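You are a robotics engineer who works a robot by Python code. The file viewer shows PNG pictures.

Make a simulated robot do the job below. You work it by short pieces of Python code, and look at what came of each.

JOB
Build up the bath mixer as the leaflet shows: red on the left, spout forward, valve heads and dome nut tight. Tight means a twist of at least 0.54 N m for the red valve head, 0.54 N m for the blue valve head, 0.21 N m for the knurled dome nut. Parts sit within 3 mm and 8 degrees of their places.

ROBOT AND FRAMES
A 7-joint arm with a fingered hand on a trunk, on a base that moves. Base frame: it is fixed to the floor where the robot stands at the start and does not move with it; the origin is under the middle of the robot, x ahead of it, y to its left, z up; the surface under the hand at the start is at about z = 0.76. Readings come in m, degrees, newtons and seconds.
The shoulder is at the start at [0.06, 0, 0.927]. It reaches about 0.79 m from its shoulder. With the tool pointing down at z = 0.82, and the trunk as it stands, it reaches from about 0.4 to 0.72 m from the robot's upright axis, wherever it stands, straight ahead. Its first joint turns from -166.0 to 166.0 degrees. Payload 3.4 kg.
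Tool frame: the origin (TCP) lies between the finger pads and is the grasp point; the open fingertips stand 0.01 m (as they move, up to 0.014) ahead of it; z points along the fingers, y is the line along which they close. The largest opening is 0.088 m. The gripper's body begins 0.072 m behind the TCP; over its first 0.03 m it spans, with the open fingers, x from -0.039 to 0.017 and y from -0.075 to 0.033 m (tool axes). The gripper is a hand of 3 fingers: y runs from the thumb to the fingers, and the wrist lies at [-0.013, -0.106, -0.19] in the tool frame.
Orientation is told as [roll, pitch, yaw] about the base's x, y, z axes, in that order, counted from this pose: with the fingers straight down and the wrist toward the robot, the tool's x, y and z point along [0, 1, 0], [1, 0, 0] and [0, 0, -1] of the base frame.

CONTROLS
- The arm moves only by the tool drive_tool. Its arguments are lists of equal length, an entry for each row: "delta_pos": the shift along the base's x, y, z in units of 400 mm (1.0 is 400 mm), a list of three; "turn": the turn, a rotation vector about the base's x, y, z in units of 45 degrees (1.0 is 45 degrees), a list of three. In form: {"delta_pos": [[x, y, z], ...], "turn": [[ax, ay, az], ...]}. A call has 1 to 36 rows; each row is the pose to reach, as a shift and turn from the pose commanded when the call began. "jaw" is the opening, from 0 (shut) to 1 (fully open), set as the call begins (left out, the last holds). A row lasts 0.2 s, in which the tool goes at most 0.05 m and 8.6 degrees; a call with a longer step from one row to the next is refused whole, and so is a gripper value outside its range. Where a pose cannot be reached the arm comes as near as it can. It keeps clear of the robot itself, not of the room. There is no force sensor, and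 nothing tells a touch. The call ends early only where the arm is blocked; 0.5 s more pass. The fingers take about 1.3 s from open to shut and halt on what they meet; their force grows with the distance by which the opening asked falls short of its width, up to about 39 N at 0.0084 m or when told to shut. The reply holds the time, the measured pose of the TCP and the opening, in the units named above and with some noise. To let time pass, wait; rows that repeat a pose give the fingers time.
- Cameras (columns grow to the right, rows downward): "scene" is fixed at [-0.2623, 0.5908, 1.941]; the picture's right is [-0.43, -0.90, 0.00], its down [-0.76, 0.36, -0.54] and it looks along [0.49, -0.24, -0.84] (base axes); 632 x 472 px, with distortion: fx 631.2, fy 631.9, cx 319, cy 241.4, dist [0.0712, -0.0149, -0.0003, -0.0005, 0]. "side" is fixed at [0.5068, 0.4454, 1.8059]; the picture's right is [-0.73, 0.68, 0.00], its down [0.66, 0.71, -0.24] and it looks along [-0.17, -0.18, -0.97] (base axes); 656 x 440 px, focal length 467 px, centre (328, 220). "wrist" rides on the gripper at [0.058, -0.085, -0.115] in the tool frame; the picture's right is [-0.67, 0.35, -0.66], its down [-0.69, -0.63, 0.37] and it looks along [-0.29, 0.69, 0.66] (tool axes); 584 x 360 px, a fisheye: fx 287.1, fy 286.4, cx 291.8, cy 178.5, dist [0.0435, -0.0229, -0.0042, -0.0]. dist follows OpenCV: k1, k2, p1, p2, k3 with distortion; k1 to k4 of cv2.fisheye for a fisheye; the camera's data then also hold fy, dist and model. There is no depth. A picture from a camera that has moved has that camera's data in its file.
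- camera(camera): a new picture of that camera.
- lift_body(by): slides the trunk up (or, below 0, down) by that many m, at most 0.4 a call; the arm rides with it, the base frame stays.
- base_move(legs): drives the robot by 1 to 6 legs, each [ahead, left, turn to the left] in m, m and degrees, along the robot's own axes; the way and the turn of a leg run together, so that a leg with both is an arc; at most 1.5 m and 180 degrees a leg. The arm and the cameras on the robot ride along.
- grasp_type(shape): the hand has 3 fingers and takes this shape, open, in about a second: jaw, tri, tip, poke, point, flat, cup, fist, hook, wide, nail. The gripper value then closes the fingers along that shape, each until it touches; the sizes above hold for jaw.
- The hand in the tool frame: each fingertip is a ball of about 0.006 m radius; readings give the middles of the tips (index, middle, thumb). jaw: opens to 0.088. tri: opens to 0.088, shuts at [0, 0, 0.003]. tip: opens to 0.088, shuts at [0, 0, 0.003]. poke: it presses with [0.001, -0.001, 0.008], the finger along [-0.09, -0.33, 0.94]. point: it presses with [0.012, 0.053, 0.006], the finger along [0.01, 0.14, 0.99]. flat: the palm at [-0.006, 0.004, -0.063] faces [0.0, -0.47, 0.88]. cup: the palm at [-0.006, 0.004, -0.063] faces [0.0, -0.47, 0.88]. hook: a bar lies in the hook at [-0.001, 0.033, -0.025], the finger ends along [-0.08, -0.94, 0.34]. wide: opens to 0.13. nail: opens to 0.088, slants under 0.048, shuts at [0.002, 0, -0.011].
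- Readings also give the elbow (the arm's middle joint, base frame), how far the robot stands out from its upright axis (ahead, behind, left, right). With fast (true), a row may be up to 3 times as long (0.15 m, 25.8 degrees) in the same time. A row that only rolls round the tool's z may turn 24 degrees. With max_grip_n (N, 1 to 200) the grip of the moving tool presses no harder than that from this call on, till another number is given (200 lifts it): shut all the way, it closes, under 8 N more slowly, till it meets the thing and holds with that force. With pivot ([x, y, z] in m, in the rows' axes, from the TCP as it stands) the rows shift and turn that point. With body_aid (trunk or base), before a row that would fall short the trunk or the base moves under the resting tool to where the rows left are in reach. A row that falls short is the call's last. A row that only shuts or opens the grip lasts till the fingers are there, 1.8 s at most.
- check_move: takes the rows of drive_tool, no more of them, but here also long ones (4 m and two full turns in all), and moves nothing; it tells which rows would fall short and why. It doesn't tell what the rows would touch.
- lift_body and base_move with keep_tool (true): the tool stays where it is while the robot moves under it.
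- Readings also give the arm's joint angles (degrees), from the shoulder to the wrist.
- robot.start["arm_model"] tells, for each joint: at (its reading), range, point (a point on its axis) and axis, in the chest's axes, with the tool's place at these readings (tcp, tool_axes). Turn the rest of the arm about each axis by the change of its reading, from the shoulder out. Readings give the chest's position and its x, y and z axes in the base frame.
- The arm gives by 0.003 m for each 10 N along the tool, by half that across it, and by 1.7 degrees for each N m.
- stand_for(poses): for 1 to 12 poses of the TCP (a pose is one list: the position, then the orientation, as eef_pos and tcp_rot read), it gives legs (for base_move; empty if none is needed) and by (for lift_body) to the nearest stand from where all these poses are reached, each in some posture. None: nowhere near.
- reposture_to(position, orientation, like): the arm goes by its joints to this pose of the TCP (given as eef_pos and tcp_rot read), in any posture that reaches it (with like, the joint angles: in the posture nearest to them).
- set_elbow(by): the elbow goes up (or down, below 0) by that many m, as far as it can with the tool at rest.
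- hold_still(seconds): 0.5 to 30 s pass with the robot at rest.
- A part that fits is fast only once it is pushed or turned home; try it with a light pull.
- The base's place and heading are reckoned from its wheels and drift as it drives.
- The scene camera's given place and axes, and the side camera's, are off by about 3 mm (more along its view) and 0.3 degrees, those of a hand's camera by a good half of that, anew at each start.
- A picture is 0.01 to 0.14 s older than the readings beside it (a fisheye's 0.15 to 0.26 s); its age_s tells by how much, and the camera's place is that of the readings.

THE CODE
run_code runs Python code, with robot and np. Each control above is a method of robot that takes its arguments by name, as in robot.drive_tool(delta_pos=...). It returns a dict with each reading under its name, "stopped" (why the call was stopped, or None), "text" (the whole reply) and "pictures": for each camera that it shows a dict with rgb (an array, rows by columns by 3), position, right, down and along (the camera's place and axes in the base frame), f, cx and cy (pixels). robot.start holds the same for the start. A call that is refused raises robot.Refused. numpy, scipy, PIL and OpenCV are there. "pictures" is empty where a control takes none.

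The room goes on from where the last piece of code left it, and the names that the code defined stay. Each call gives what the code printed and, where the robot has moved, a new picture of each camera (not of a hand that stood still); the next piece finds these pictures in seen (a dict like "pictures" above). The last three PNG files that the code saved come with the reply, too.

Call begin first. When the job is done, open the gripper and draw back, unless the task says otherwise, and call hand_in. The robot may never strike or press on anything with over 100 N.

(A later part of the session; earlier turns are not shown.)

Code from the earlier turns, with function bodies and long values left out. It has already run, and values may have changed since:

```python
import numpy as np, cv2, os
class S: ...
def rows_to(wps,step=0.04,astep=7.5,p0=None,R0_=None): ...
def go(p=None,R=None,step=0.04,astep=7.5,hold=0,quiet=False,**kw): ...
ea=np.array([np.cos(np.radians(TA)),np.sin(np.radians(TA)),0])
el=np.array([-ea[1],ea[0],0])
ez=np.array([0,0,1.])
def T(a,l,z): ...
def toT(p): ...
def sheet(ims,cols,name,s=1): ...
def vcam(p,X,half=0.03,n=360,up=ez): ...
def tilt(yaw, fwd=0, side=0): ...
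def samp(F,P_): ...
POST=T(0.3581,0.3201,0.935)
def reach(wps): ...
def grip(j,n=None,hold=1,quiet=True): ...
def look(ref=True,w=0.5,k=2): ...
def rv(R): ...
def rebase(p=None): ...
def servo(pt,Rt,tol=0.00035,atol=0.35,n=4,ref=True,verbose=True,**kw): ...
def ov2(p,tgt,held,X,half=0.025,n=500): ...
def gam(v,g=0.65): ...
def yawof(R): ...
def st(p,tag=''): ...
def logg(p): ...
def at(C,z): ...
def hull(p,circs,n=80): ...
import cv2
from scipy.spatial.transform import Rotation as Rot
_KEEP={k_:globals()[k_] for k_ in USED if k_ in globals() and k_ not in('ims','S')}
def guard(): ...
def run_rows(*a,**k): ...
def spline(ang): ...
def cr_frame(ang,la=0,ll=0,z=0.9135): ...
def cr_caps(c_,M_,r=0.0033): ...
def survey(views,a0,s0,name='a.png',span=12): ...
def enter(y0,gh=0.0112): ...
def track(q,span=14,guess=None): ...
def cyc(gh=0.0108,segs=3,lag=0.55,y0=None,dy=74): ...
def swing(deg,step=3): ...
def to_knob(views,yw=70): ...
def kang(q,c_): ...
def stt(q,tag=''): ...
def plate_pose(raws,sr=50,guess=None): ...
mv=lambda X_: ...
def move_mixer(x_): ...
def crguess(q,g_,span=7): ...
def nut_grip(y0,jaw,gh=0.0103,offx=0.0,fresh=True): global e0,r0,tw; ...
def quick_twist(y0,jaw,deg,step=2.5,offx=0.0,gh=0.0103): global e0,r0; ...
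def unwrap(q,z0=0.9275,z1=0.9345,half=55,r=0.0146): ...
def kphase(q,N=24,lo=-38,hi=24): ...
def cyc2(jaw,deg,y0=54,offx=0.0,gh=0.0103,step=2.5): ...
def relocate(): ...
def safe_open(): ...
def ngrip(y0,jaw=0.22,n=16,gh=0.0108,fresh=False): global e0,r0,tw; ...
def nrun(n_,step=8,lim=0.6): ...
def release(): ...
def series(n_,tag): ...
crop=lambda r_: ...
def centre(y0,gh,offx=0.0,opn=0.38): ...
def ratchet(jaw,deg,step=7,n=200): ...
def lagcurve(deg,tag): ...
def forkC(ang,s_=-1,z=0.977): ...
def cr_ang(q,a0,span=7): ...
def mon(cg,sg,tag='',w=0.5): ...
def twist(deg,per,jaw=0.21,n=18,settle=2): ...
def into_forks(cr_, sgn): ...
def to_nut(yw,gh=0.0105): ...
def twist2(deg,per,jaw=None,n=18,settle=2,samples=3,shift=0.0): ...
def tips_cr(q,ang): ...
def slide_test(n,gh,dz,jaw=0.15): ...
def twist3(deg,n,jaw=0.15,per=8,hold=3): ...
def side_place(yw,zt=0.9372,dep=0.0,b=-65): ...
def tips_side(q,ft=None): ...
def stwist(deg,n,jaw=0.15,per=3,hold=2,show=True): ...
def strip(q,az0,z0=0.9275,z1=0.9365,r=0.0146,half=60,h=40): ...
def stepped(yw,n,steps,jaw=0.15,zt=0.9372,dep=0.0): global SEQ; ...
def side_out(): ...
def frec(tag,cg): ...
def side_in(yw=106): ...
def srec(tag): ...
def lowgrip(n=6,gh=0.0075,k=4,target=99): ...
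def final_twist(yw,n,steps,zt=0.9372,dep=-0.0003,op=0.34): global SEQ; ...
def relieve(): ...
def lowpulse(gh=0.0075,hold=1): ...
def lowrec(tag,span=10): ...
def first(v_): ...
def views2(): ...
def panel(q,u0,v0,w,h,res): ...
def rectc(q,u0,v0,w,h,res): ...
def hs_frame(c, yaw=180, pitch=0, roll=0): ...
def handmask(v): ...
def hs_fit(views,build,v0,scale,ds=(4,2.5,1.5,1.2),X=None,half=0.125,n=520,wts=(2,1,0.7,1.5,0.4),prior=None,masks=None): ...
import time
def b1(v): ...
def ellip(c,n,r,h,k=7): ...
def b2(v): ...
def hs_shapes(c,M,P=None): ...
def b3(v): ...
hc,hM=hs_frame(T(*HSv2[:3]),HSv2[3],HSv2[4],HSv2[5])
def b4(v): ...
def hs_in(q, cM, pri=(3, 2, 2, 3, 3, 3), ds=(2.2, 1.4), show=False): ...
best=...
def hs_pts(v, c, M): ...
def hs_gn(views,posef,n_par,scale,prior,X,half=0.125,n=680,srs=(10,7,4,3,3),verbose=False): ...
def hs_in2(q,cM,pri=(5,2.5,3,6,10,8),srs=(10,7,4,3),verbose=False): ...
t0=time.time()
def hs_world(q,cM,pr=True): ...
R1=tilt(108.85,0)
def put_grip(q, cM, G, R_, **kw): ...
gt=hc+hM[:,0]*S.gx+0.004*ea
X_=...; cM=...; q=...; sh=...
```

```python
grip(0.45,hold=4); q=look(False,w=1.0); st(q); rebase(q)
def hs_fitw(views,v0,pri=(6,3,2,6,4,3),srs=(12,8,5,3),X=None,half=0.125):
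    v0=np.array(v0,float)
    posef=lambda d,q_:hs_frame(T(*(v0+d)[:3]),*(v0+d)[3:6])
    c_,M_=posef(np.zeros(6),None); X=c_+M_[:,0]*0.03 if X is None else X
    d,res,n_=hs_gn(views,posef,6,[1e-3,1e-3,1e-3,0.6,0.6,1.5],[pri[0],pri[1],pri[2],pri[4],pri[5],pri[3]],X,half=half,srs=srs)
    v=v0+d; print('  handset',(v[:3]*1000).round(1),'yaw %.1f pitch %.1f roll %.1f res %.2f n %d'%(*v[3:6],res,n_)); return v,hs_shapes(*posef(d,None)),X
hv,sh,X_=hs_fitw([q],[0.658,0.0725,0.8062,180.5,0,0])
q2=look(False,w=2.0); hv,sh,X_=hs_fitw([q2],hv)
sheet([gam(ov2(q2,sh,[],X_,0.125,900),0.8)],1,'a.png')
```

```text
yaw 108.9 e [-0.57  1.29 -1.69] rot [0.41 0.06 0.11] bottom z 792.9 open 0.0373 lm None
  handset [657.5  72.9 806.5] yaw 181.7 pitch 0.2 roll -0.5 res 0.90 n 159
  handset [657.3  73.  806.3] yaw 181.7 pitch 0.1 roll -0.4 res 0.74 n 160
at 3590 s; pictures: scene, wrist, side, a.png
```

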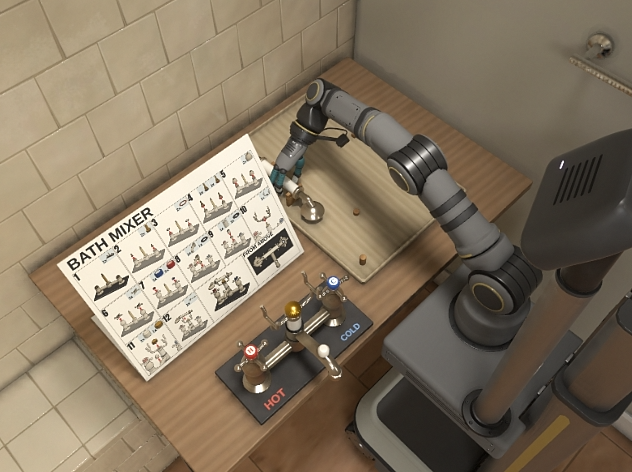

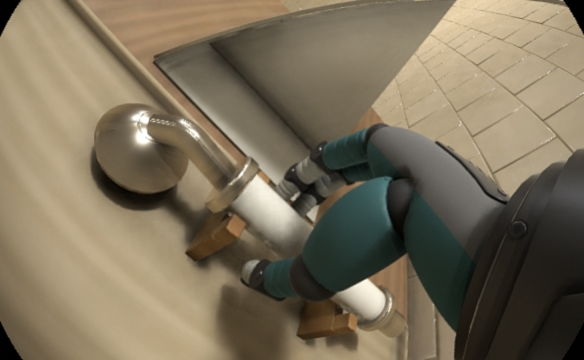

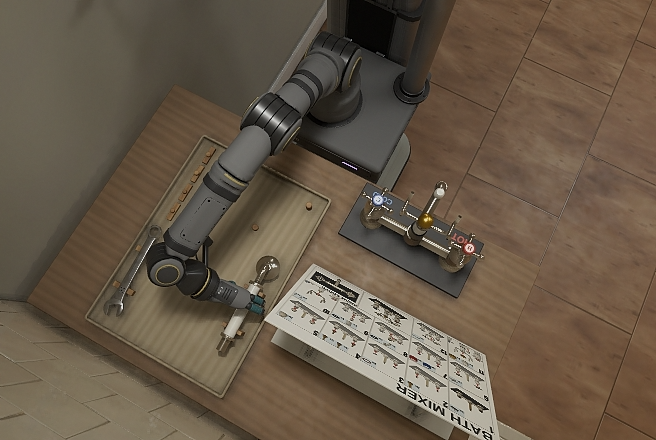

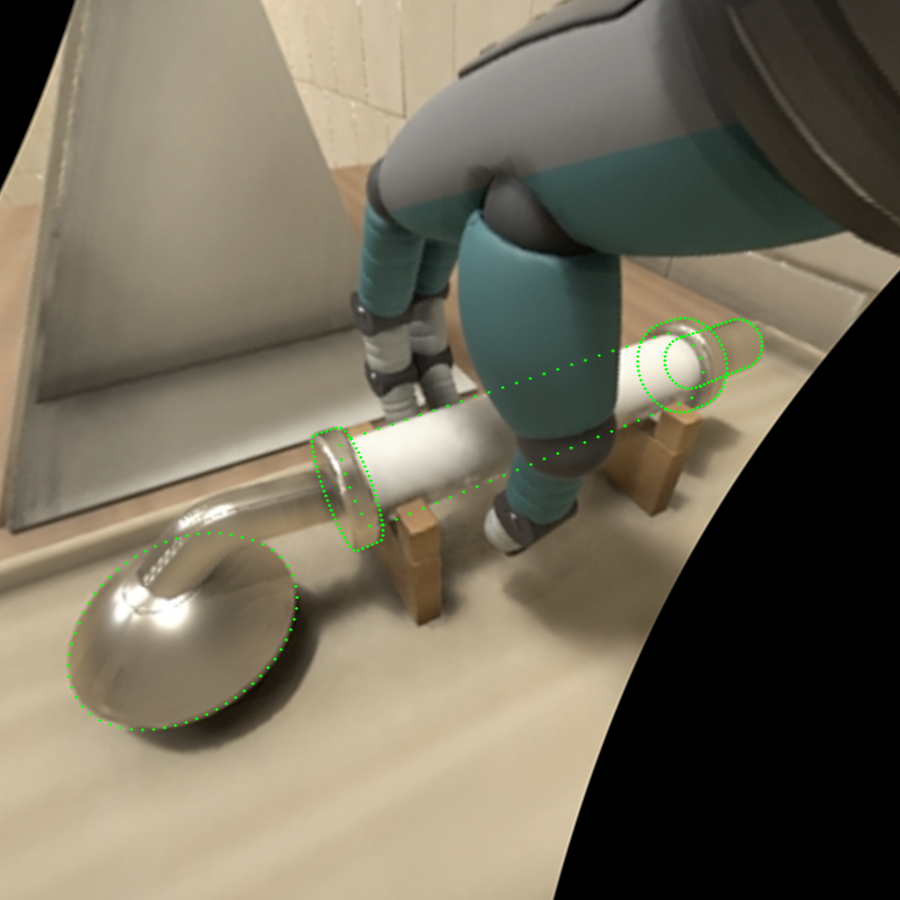

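```python
hc,hM=hs_frame(T(*hv[:3]),*hv[3:6]); S.gx=0.0295
Rg=tilt(108.7+hv[3]-180,3); Pg=hc+hM[:,0]*S.gx-Rg@np.array([0,0,0.0013])
q=servo(Pg,Rg,n=3,ref=False,step=0.003,tol=0.0006,astep=2.5)
hv,sh,X_=hs_fitw([q],hv); hc,hM=hs_frame(T(*hv[:3]),*hv[3:6])
cM=(q['tool'][1].T@(hc-q['tool'][0]),q['tool'][1].T@hM); print('grip pt in tool',((cM[0]+cM[1][:,0]*S.gx)*1000).round(1))
sheet([gam(ov2(q,sh,[],X_,0.125,900),0.8)],1,'a.png')
```

```text
servo [ 1.07  0.66 -1.13] [0.45 0.04 0.2 ] None
 servo [-0.76  0.71 -0.69] [ 0.    0.38 -0.29] None
 servo [1.08 0.02 1.88] [-0.12 -0.1   0.34] None
  handset [656.5  72.7 805.7] yaw 181.3 pitch 0.0 roll -0.1 res 0.88 n 174
grip pt in tool [-0.1 -0.4  0.1]
at 3593 s; pictures: scene, wrist, side, a.png
```

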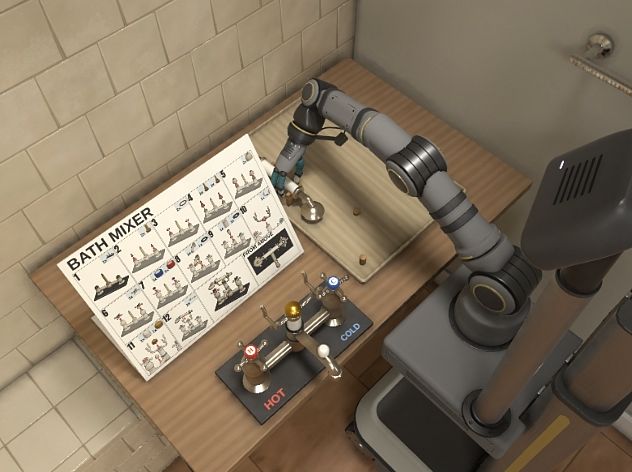

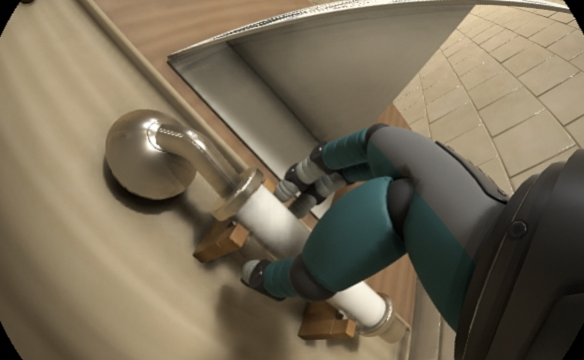

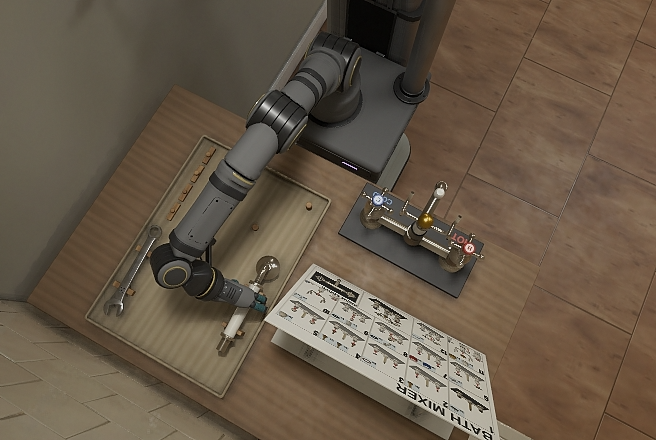

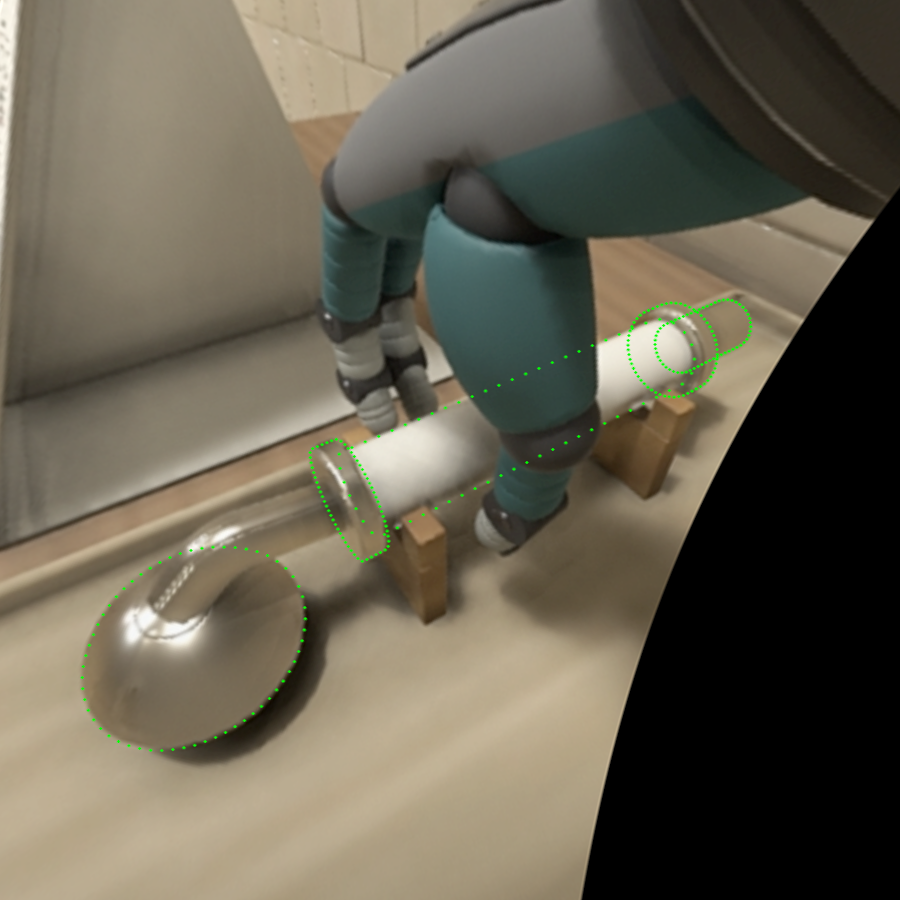

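```python
go(S.p+0.0011*ez,S.R,quiet=True); q=look(False); cM0=(q['tool'][1].T@(hc-q['tool'][0]),q['tool'][1].T@hM); cM,sh,X_=hs_in2(q,cM0,srs=(8,5,3))
grip(0.19,n=18,hold=4); q=look(False); st(q)
M0_=Rot.from_rotvec(np.radians([5,-1,0])).as_matrix()@cM[1]; g_=cM[0]+cM[1][:,0]*S.gx
cM,sh,X_=hs_in2(q,(g_-M0_[:,0]*S.gx,M0_),srs=(12,8,5,3)); hs_world(q,cM)
go(S.p+0.005*ez,S.R,step=0.0025,quiet=True)
for k in range(3):
    q=look(False,w=[0.5,2,2][k]); print(S.last['time_s'],end=''); cM,sh,X_=hs_in2(q,cM,srs=(10,6,3))
hs_world(q,cM)
sheet([gam(ov2(q,sh,[],X_,0.125,900),0.8)],1,'a.png')
```

```text
grip pt in tool [ 0.8 -0.5  0.8] rot [ 2.7 -0.2  0. ] res 0.76 n 177 open 37.7 [[6.7, 24.5, 3.9], [-7.3, 25.8, 3.1], [-0.8, -25.6, 2.4]]
 yaw 110.4 e [-0.1   0.12 -1.68] rot [ 0.13  0.13 -0.25] bottom z 796.7 open 0.019 lm None
  grip pt in tool [ 0.8 -1.1  0.8] rot [ 2.7 -0.2  0.7] res 0.65 n 172 open 19.0 [[7.2, 14.0, 2.8], [-7.2, 12.6, 3.4], [-0.4, -17.1, 1.9]]
  world: centre [656.5  71.5 806.3] grip [627.   71.2 806.2] yaw -179.3 pitch -0.1 roll -0.4
3598.3  grip pt in tool [ 0.5 -1.2  0.6] rot [1.4 0.1 0.3] res 0.64 n 176 open 17.2 [[8.0, 14.0, 3.1], [-7.2, 12.6, 3.4], [-0.4, -17.1, 1.9]]
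3600.3  grip pt in tool [ 0.4 -1.3  0.8] rot [ 1.3 -0.2  0. ] res 0.76 n 176 open 17.2 [[7.3, 14.0, 4.4], [-7.2, 12.6, 3.4], [-0.4, -17.1, 1.9]]
3602.3  grip pt in tool [ 0.7 -1.7  1.7] rot [ 2.4 -0.1 -0.4] res 0.57 n 178 open 17.6 [[8.2, 14.2, 2.6], [-7.3, 14.4, 3.3], [-0.2, -18.0, 2.9]]
  world: centre [657.8  72.7 809. ] grip [628.3  71.8 809. ] yaw -178.1 pitch 0.0 roll -0.8
at 3602 s; pictures: scene, wrist, side, a.png
```

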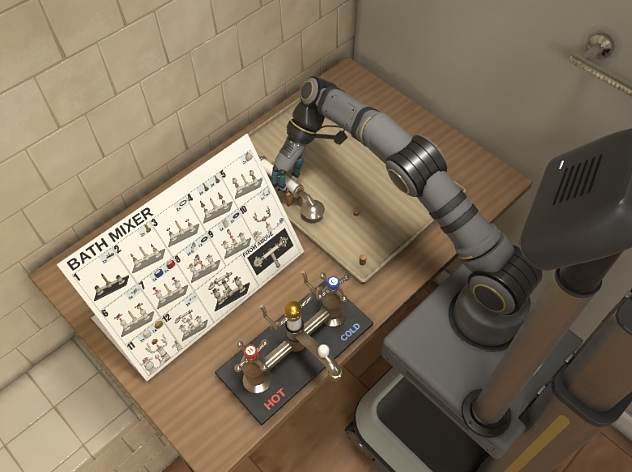

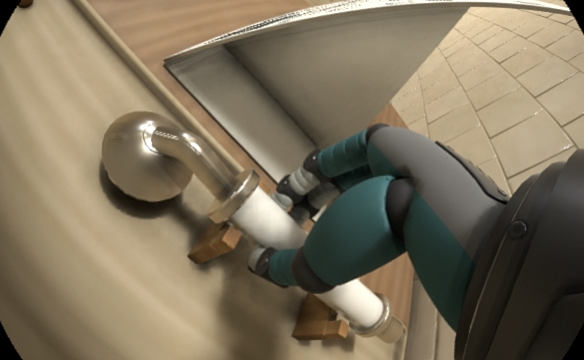

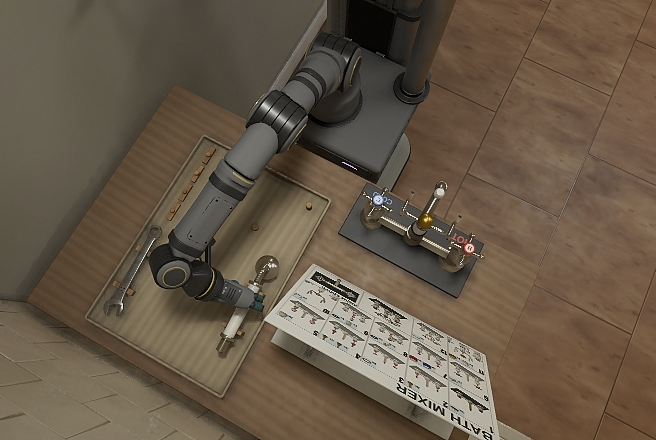

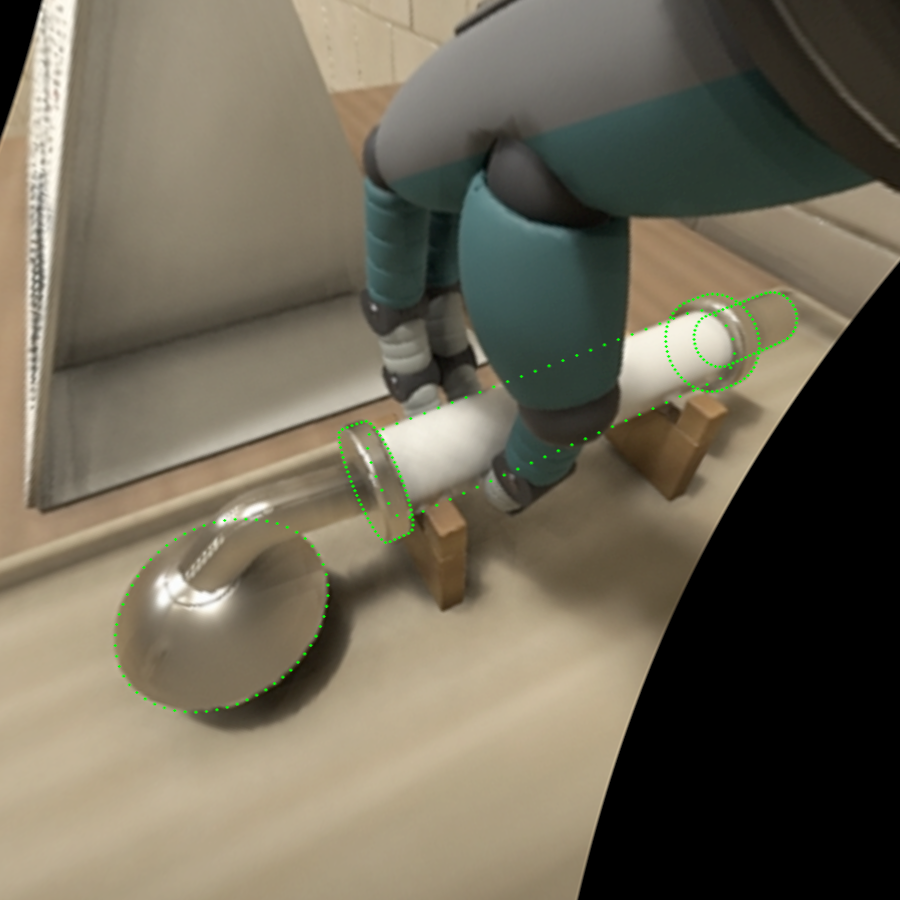

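```python
for k in range(3):
    q=look(False,w=2); print(S.last['time_s'],end=''); cM,sh,X_=hs_in2(q,cM,srs=(10,6,3))
hs_world(q,cM); st(q)
```

```text
3604.3  grip pt in tool [ 0.8 -1.7  1.7] rot [ 1.  -0.2  0.4] res 0.64 n 179 open 17.3 [[8.2, 14.2, 2.6], [-7.3, 14.4, 3.3], [-0.2, -18.0, 2.9]]
3606.3  grip pt in tool [ 0.8 -1.7  1.7] rot [ 0.7 -0.2  0.3] res 0.62 n 177 open 17.3 [[8.2, 14.2, 2.6], [-7.3, 14.4, 3.3], [-0.2, -18.0, 2.9]]
3608.3  grip pt in tool [ 0.8 -1.7  1.7] rot [ 0.8 -0.2  0.3] res 0.62 n 178 open 17.3 [[8.2, 14.2, 2.6], [-7.3, 14.4, 3.3], [-0.2, -18.0, 2.9]]
  world: centre [657.6  72.3 809. ] grip [628.1  71.7 809. ] yaw -178.9 pitch -0.1 roll -2.4
 yaw 110.4 e [ 0.56  1.55 -3.08] rot [ 0.13  0.15 -0.2 ] bottom z 800.2 open 0.0173 lm None
at 3608 s; pictures: scene, wrist, side
```

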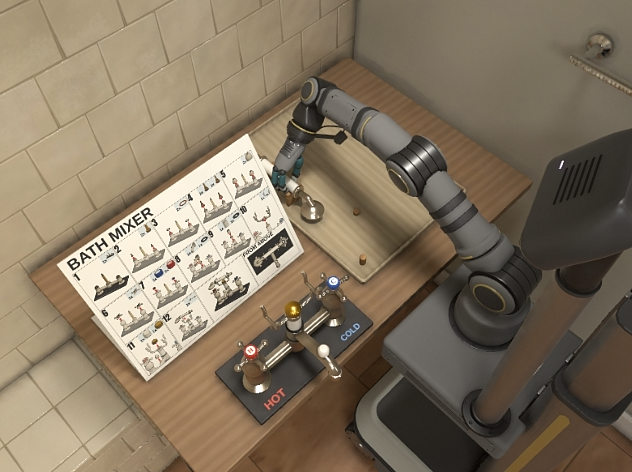

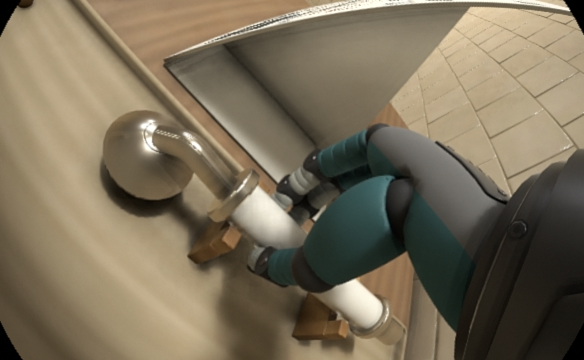

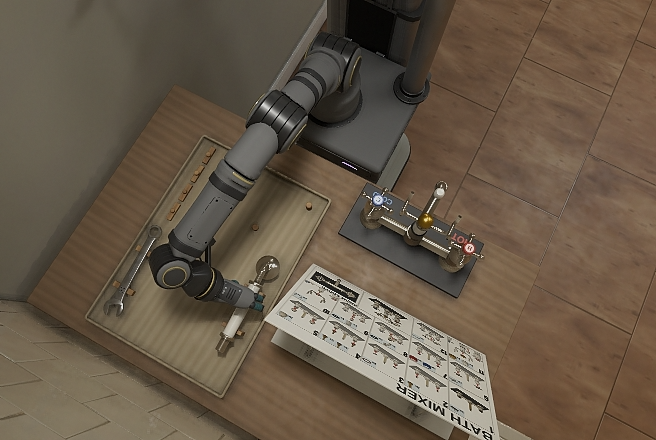

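```python
go(S.p+0.010*ez,S.R,step=0.004,quiet=True)
for k in range(2):
    q=look(False,w=[0.5,2][k]); print(S.last['time_s'],end=''); cM,sh,X_=hs_in2(q,cM,srs=(10,6,3))
hs_world(q,cM); st(q)
g_=cM[0]+cM[1][:,0]*S.gx
if g_[2]<0.0024:
    go(S.p+0.025*ez,S.R,step=0.008,quiet=True)
    for k in range(2):
        q=look(False,w=[0.5,1.5][k]); print(S.last['time_s'],end=''); cM,sh,X_=hs_in2(q,cM,srs=(10,6,3))
    hs_world(q,cM); st(q)
sheet([gam(ov2(q,sh,[],X_,0.125,900),0.8)],1,'a.png')
```

```text
3609.7  grip pt in tool [ 1.  -1.6  1.8] rot [ 1.1 -0.3  0.5] res 0.54 n 184 open 17.3 [[8.2, 14.2, 2.6], [-7.3, 14.4, 3.3], [-0.2, -18.0, 2.9]]
3611.7  grip pt in tool [ 0.9 -1.6  1.8] rot [ 1.2 -0.2  0.5] res 0.59 n 184 open 17.3 [[8.2, 14.2, 2.6], [-7.3, 14.4, 3.3], [-0.2, -18.0, 2.9]]
  world: centre [656.5  71.3 821. ] grip [627.   70.9 820.9] yaw -179.1 pitch -0.1 roll -2.0
 yaw 110.4 e [-0.01  0.27 -1.03] rot [ 0.16  0.15 -0.27] bottom z 812.3 open 0.0173 lm None
3613.4  grip pt in tool [ 0.9 -1.4  1.9] rot [ 0.7 -0.1  0.5] res 0.53 n 176 open 17.3 [[8.2, 14.2, 2.6], [-7.3, 14.4, 3.3], [-0.2, -18.0, 2.9]]
3614.9  grip pt in tool [ 0.9 -1.2  2.2] rot [ 0.6 -0.1  0.3] res 0.63 n 169 open 17.3 [[8.2, 14.2, 2.6], [-7.3, 14.4, 3.3], [-0.2, -18.0, 2.9]]
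  world: centre [656.8  71.5 847.1] grip [627.3  71.  847.1] yaw -178.9 pitch -0.0 roll -2.6
 yaw 110.4 e [0.36 0.07 0.56] rot [ 0.2   0.12 -0.22] bottom z 838.9 open 0.0173 lm None
at 3615 s; pictures: scene, wrist, side, a.png
```

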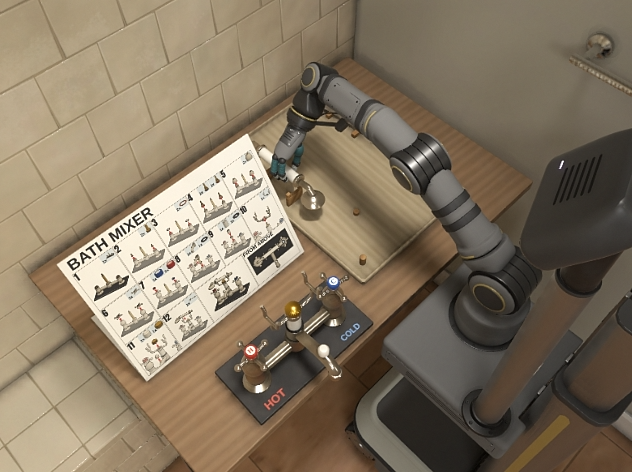

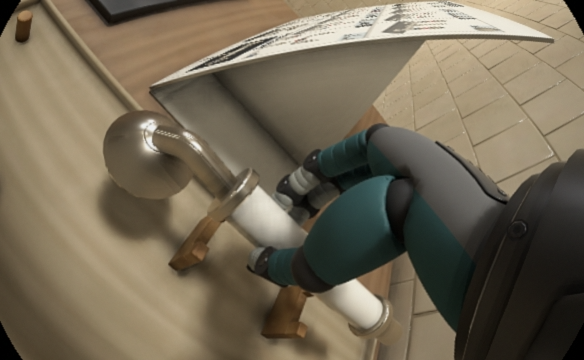

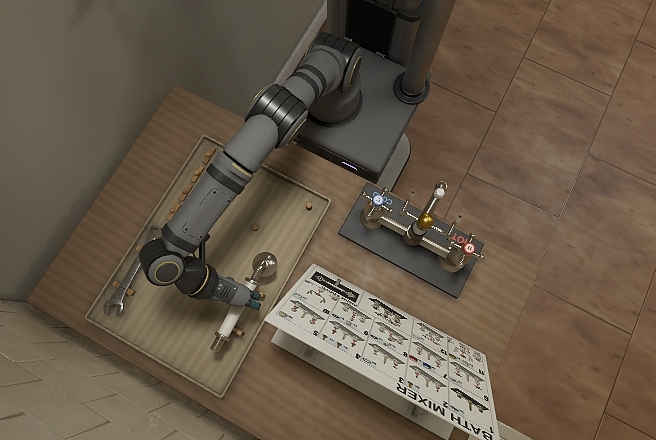

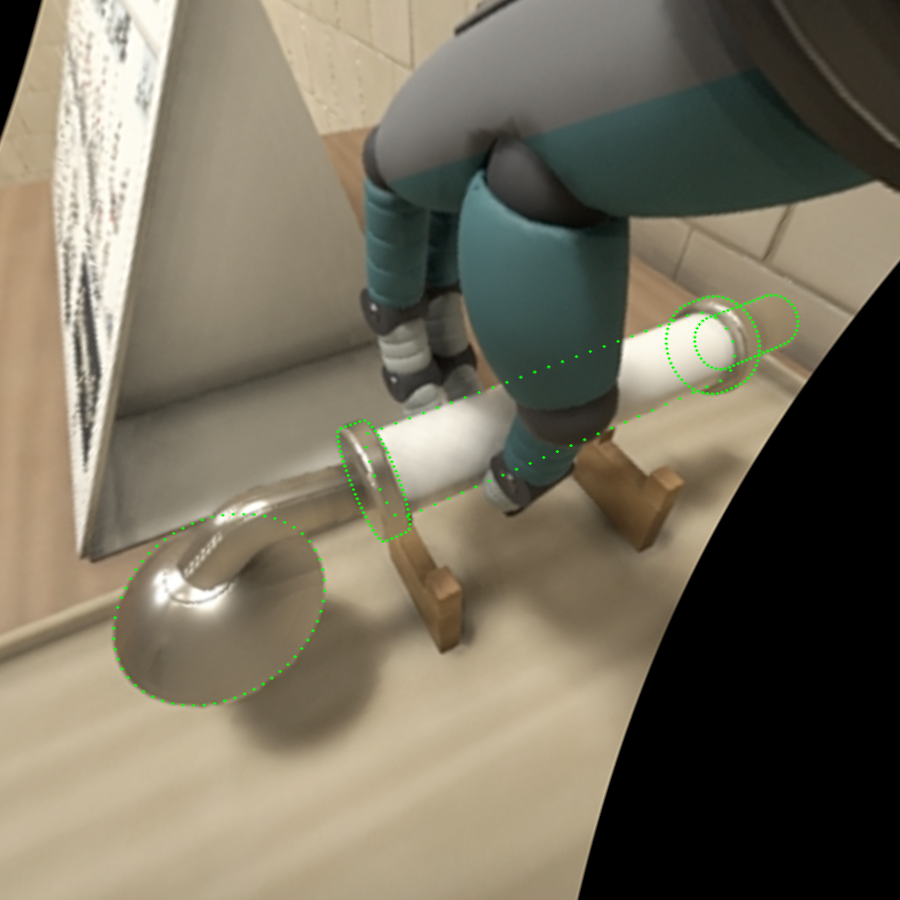

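```python
path=[(T(0.57,0.03,0.92),tilt(100,2.5)),(T(0.50,0.03,1.02),tilt(60,1.5)),(T(0.44,0.12,1.04),tilt(28,1))]
assert reach(path)[0]
run_rows(rows_to(path,0.02,4.5),True)
q=look(); print(S.last['time_s'],q['nlm'],S.last['joint angles'],S.last['stopped']); cM,sh,X_=hs_in2(q,cM,srs=(10,6,3)); hs_world(q,cM); st(q)
sheet([gam(ov2(q,sh,[],X_,0.125,900),0.8)],1,'a.png')
```

```text
3620.8 98 [-8.6, -24.7, 9.7, 112.1, -2.2, 54.4, 10.6] None
  grip pt in tool [ 0.9 -1.3  2.3] rot [2.5 0.2 0.7] res 0.70 n 175 open 17.3 [[8.2, 14.2, 2.6], [-7.3, 14.4, 3.3], [-0.2, -18.0, 2.9]]
  world: centre [ 441.8   92.3 1036.4] grip [ 437.5  121.5 1036.7] yaw 98.3 pitch 0.5 roll 1.2
 yaw 28.0 e [-1.28  0.38 -1.04] rot [ 0.45 -0.16 -0.3 ] bottom z 1028.5 open 0.0173 lm 98
at 3621 s; pictures: scene, wrist, side, a.png
```

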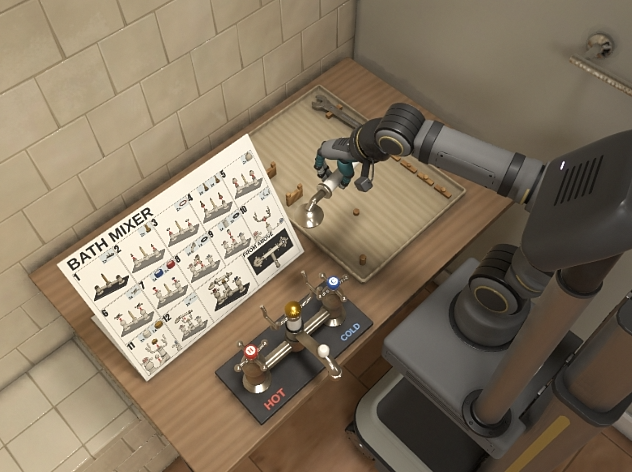

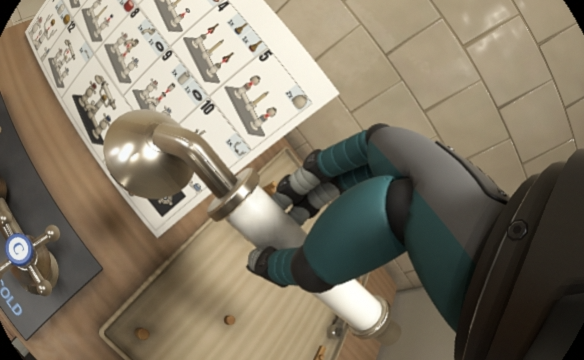

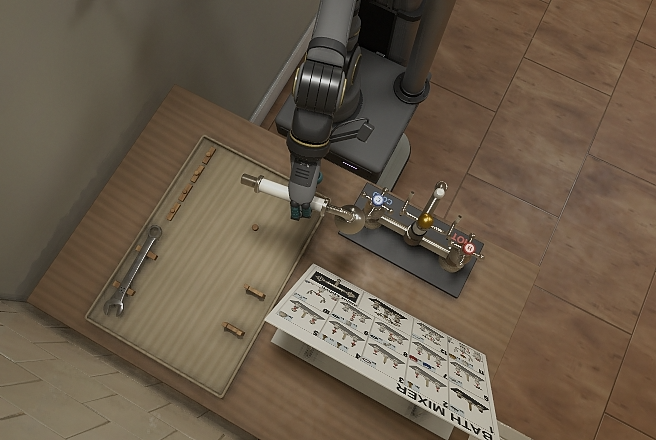

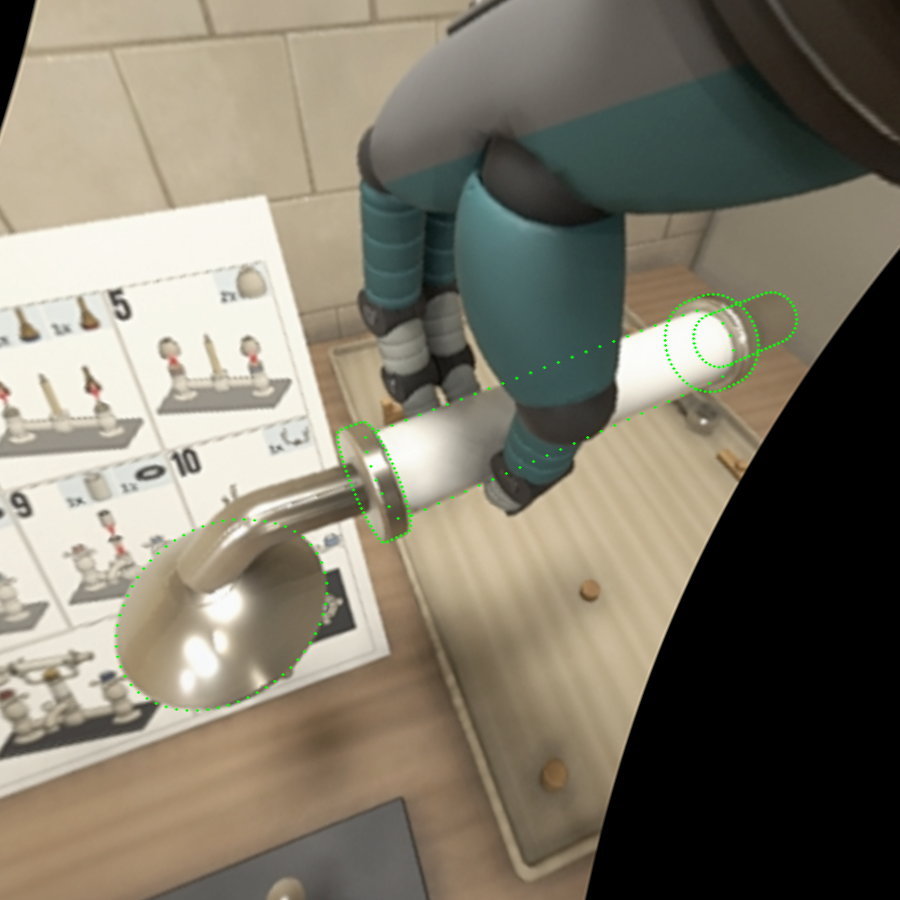

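```python
CRc=at(POST,0)+0.0005*ea+0.0006*el
def hs_target(z,off=-0.0025,yawb=-0.6,roll=0,da=0,pitch=0):
    c_,M_=hs_frame(at(CRc,z),90+S.cr[0]+yawb,pitch,roll); c_=c_+M_[:,0]*off+da*ea
    R_=M_@cM[1].T; return c_-R_@cM[0],R_
path=[hs_target(1.04),hs_target(1.0)]
print(reach(path)[0],[toT(p_[0]).round(4) for p_ in path],yawof(path[0][1]))
assert reach(path)[0]
run_rows(rows_to(path[:1],0.02,4.5),True); qa=look(); rebase(qa); cM,sh,X_=hs_in2(qa,cM,srs=(10,6,3)); hs_world(qa,cM)
go(*hs_target(1.0),step=0.012,quiet=True); q=look(); st(q); cM,sh,X_=hs_in2(q,cM,srs=(10,6,3)); hs_world(q,cM); print(S.last['joint angles'])
sheet([gam(ov2(q_,cr_caps(*cr_frame(*S.cr)),[],at(POST,0.975)+0.015*el,0.10,750),0.8) for q_ in (qa,q)],2,'a.png')
```

```text
True [array([0.3433, 0.3481, 1.0423]), array([0.3433, 0.3481, 1.0023])] 18.49058844928945
  grip pt in tool [ 1.1 -1.1  2.7] rot [2.6 0.3 1. ] res 0.53 n 177 open 17.3 [[8.2, 14.2, 2.6], [-7.3, 14.4, 3.3], [-0.2, -18.0, 2.9]]
  world: centre [ 343.7  320.6 1036.9] grip [ 344.3  350.1 1037.1] yaw 88.7 pitch 0.4 roll -0.2
 yaw 18.8 e [-2.58  0.1   0.08] rot [-0.1   0.08 -0.31] bottom z 992.4 open 0.0173 lm 110
  grip pt in tool [ 1.1 -1.3  2.6] rot [2.3 0.3 0.9] res 0.58 n 176 open 17.3 [[8.2, 14.2, 2.6], [-7.3, 14.4, 3.3], [-0.2, -18.0, 2.9]]
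  world: centre [ 339.   320.4 1000.3] grip [ 339.6  349.9 1000.3] yaw 88.9 pitch -0.0 roll -0.2
[-8.3, 3.8, 66.2, 94.5, -42.8, 76.0, 82.0]
at 3626 s; pictures: scene, wrist, side, a.png
```

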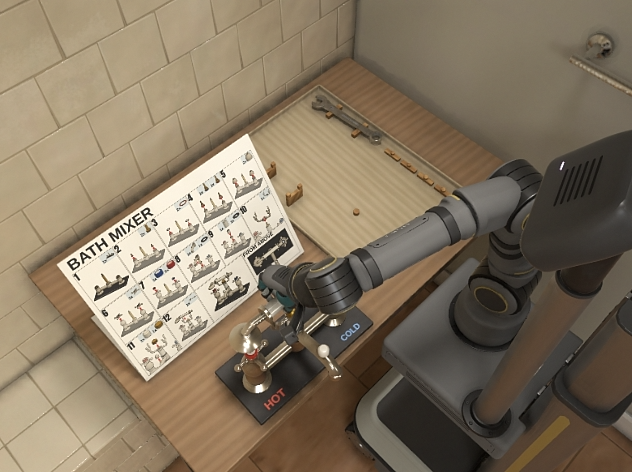

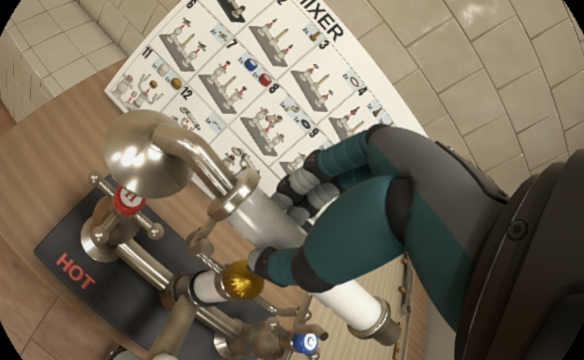

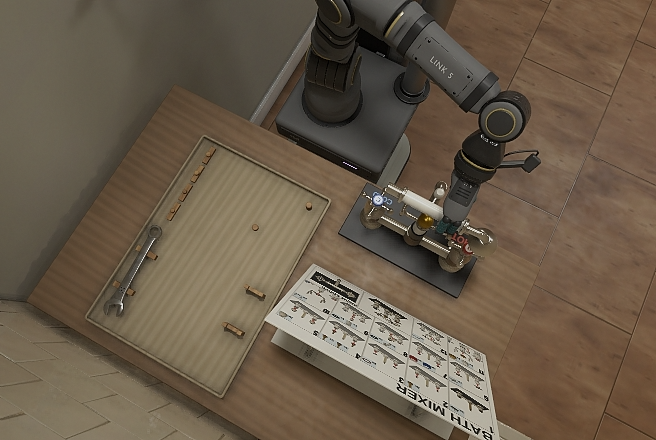

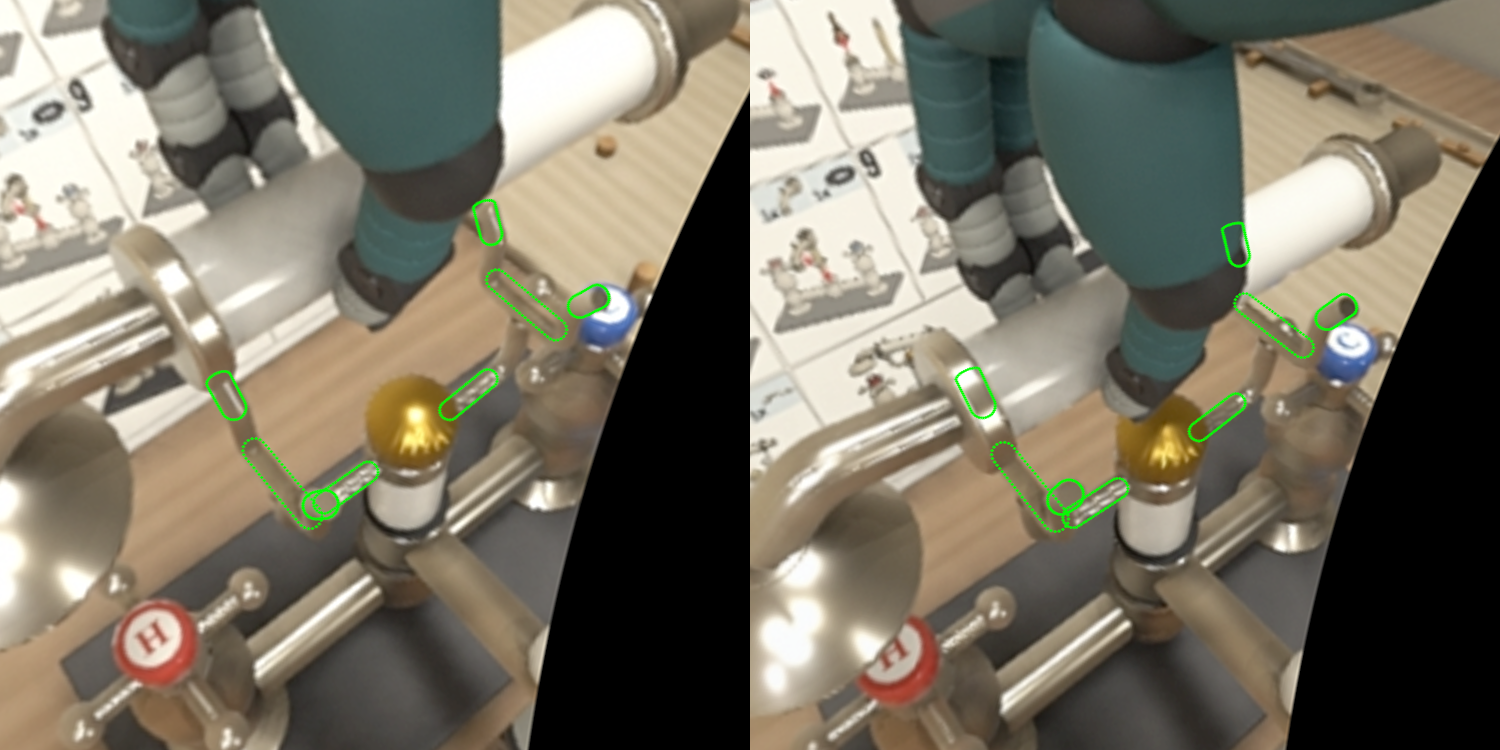

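```python
def step_to(z,q,k=0.75,**kw):
    global cM,sh,X_
    p_,R_=hs_target(z,**kw); tp,tR=q['tool']; e_=tp-S.p
    # previous landing error is partly systematic
    corrR=Rot.from_rotvec(np.radians(rv(tR@S.R.T))*k).as_matrix()
    go(p_-e_*np.array([k,k,0.5]),corrR.T@R_,step=0.006,quiet=True)
    q=look(); e_=q['tool'][0]-S.p
    print('z',z,'t',S.last['time_s'],'e a,l,z',(np.array([e_@ea,e_@el,e_[2]])*1000).round(1),'rot',rv(q['tool'][1]@S.R.T).round(2),'lm',q['nlm'])
    cM,sh,X_=hs_in2(q,cM,srs=(8,5,3)); c_,M_,_=hs_world(q,cM,False)
    cc,CM=cr_frame(*S.cr); f_=lambda x:CM.T@(c_+M_[:,0]*x-cc)*1000
    print('   in cradle (along, across[+ = toward robot], up): centre',f_(0).round(1),'hot',f_(0.048).round(1),'cold',f_(-0.048).round(1),'ypr',np.round(_,1))
    return q
q=step_to(0.986,q,off=-0.003); q=step_to(0.978,q,off=-0.003)
sheet([gam(ov2(q,cr_caps(*cr_frame(*S.cr))+sh[:3],[],at(POST,0.97)+0.01*el,0.085,1000),0.8)],1,'a.png')
```

```text
z 0.986 t 3627.8 e a,l,z [-2.8 -0.1  0.9] rot [ 0.03 -0.12 -0.42] lm 110
  grip pt in tool [ 1.1 -1.4  2.4] rot [1.6 0.1 0.8] res 0.58 n 176 open 17.3 [[8.2, 14.2, 2.6], [-7.3, 14.4, 3.3], [-0.2, -18.0, 2.9]]
   in cradle (along, across[+ = toward robot], up): centre [-4.2  1.4 73.5] hot [43.8  0.8 74. ] cold [-52.2   2.   72.9] ypr [89.  -0.2 -0.9]
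z 0.978 t 3629.0 e a,l,z [-2.7 -0.9  0.2] rot [-0.22 -0.39 -0.4 ] lm 112
  grip pt in tool [ 1.2 -1.6  2.1] rot [2.6 0.3 0.7] res 0.61 n 173 open 17.3 [[8.2, 14.2, 2.6], [-7.3, 14.4, 3.3], [-0.2, -18.0, 2.9]]
   in cradle (along, across[+ = toward robot], up): centre [-4.1  0.9 64.6] hot [43.9  0.4 65.3] cold [-52.1   1.4  64. ] ypr [89.1 -0.1  0.7]
at 3629 s; pictures: scene, wrist, side, a.png
```

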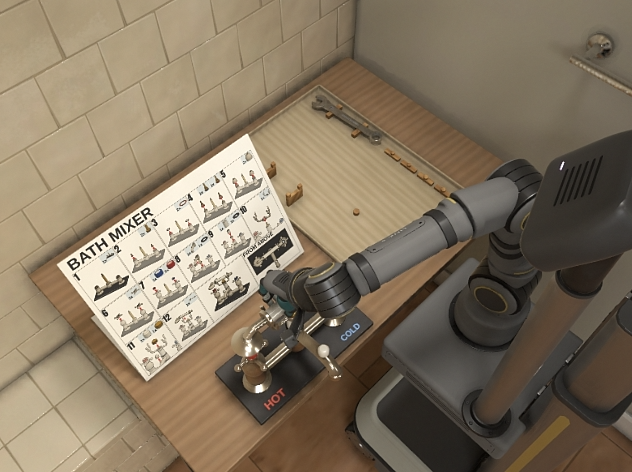

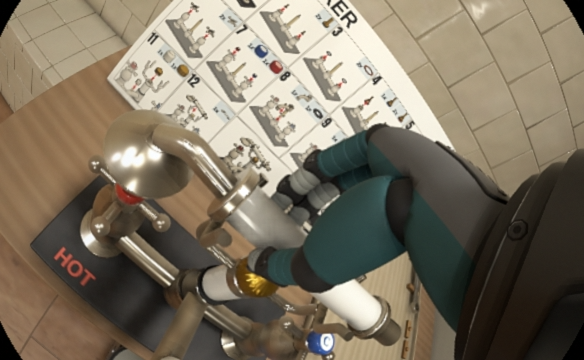

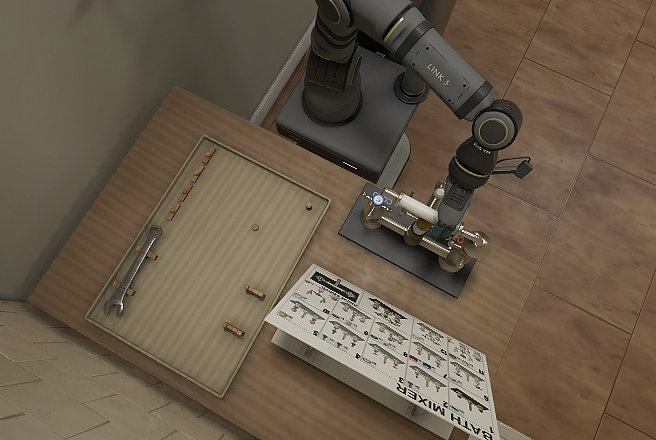

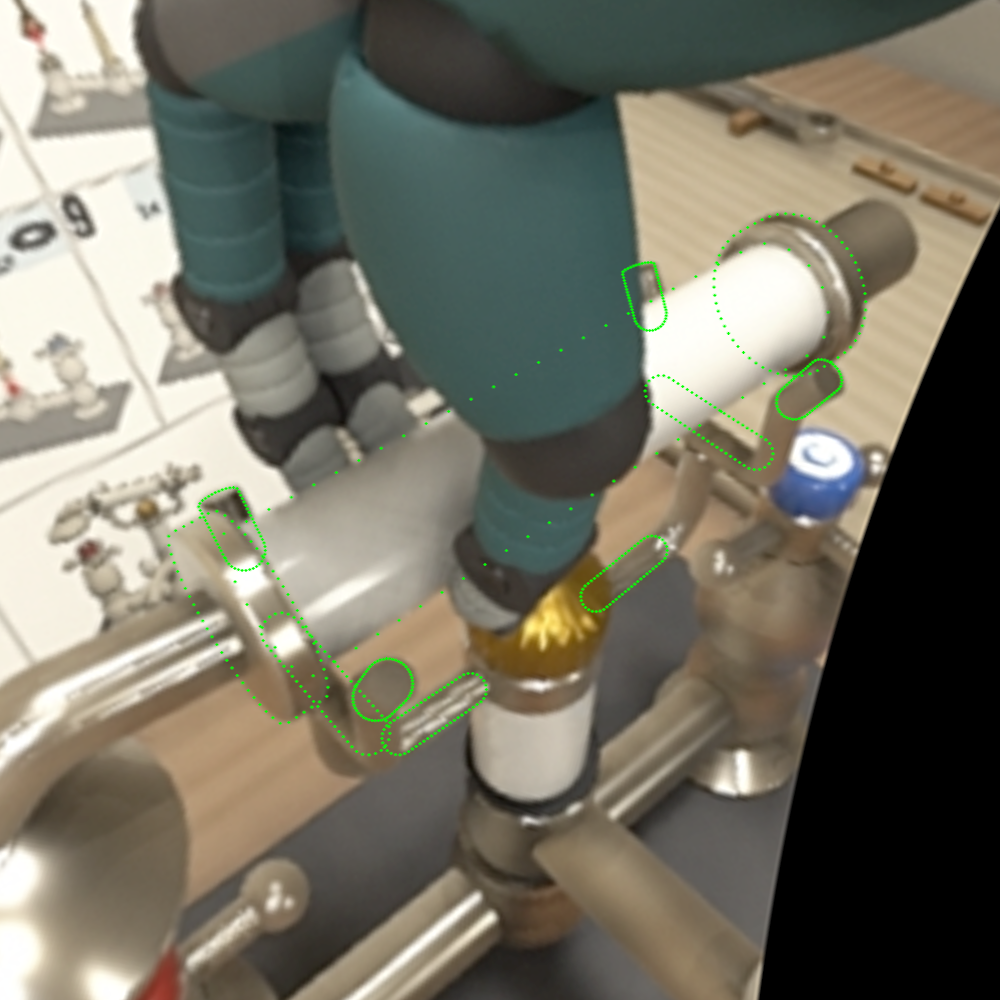

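```python
q=step_to(0.973,q,k=1.0,off=-0.0022,da=0.0002); q=step_to(0.9695,q,k=1.0,off=-0.0022,da=0.0002)
sheet([gam(ov2(q,cr_caps(*cr_frame(*S.cr))+sh[:3],[],at(POST,0.97)+0.01*el,0.085,1000),0.8)],1,'a.png')
```

```text
z 0.973 t 3630.2 e a,l,z [-2.6 -0.7 -0. ] rot [-0.06 -0.   -0.4 ] lm 112
  grip pt in tool [ 1.  -1.6  2. ] rot [2.  0.4 0.7] res 0.60 n 175 open 17.3 [[8.2, 14.2, 2.6], [-7.3, 14.4, 3.3], [-0.2, -18.0, 2.9]]
   in cradle (along, across[+ = toward robot], up): centre [-2.3 -0.2 59.2] hot [45.6 -0.7 60.2] cold [-50.3   0.3  58.2] ypr [89.1  0.4 -0.3]
z 0.9695 t 3631.2 e a,l,z [-3.1 -1.1  0. ] rot [-0.13  0.03 -0.39] lm 107
  grip pt in tool [ 1.1 -1.7  2.1] rot [1.7 0.5 0.7] res 0.58 n 170 open 17.3 [[8.2, 14.2, 2.6], [-7.3, 14.4, 3.3], [-0.2, -18.0, 2.9]]
   in cradle (along, across[+ = toward robot], up): centre [-2.7  0.4 56. ] hot [45.3 -0.1 56.6] cold [-50.7   0.9  55.3] ypr [89.1 -0.  -0.2]
at 3631 s; pictures: scene, wrist, side, a.png
```

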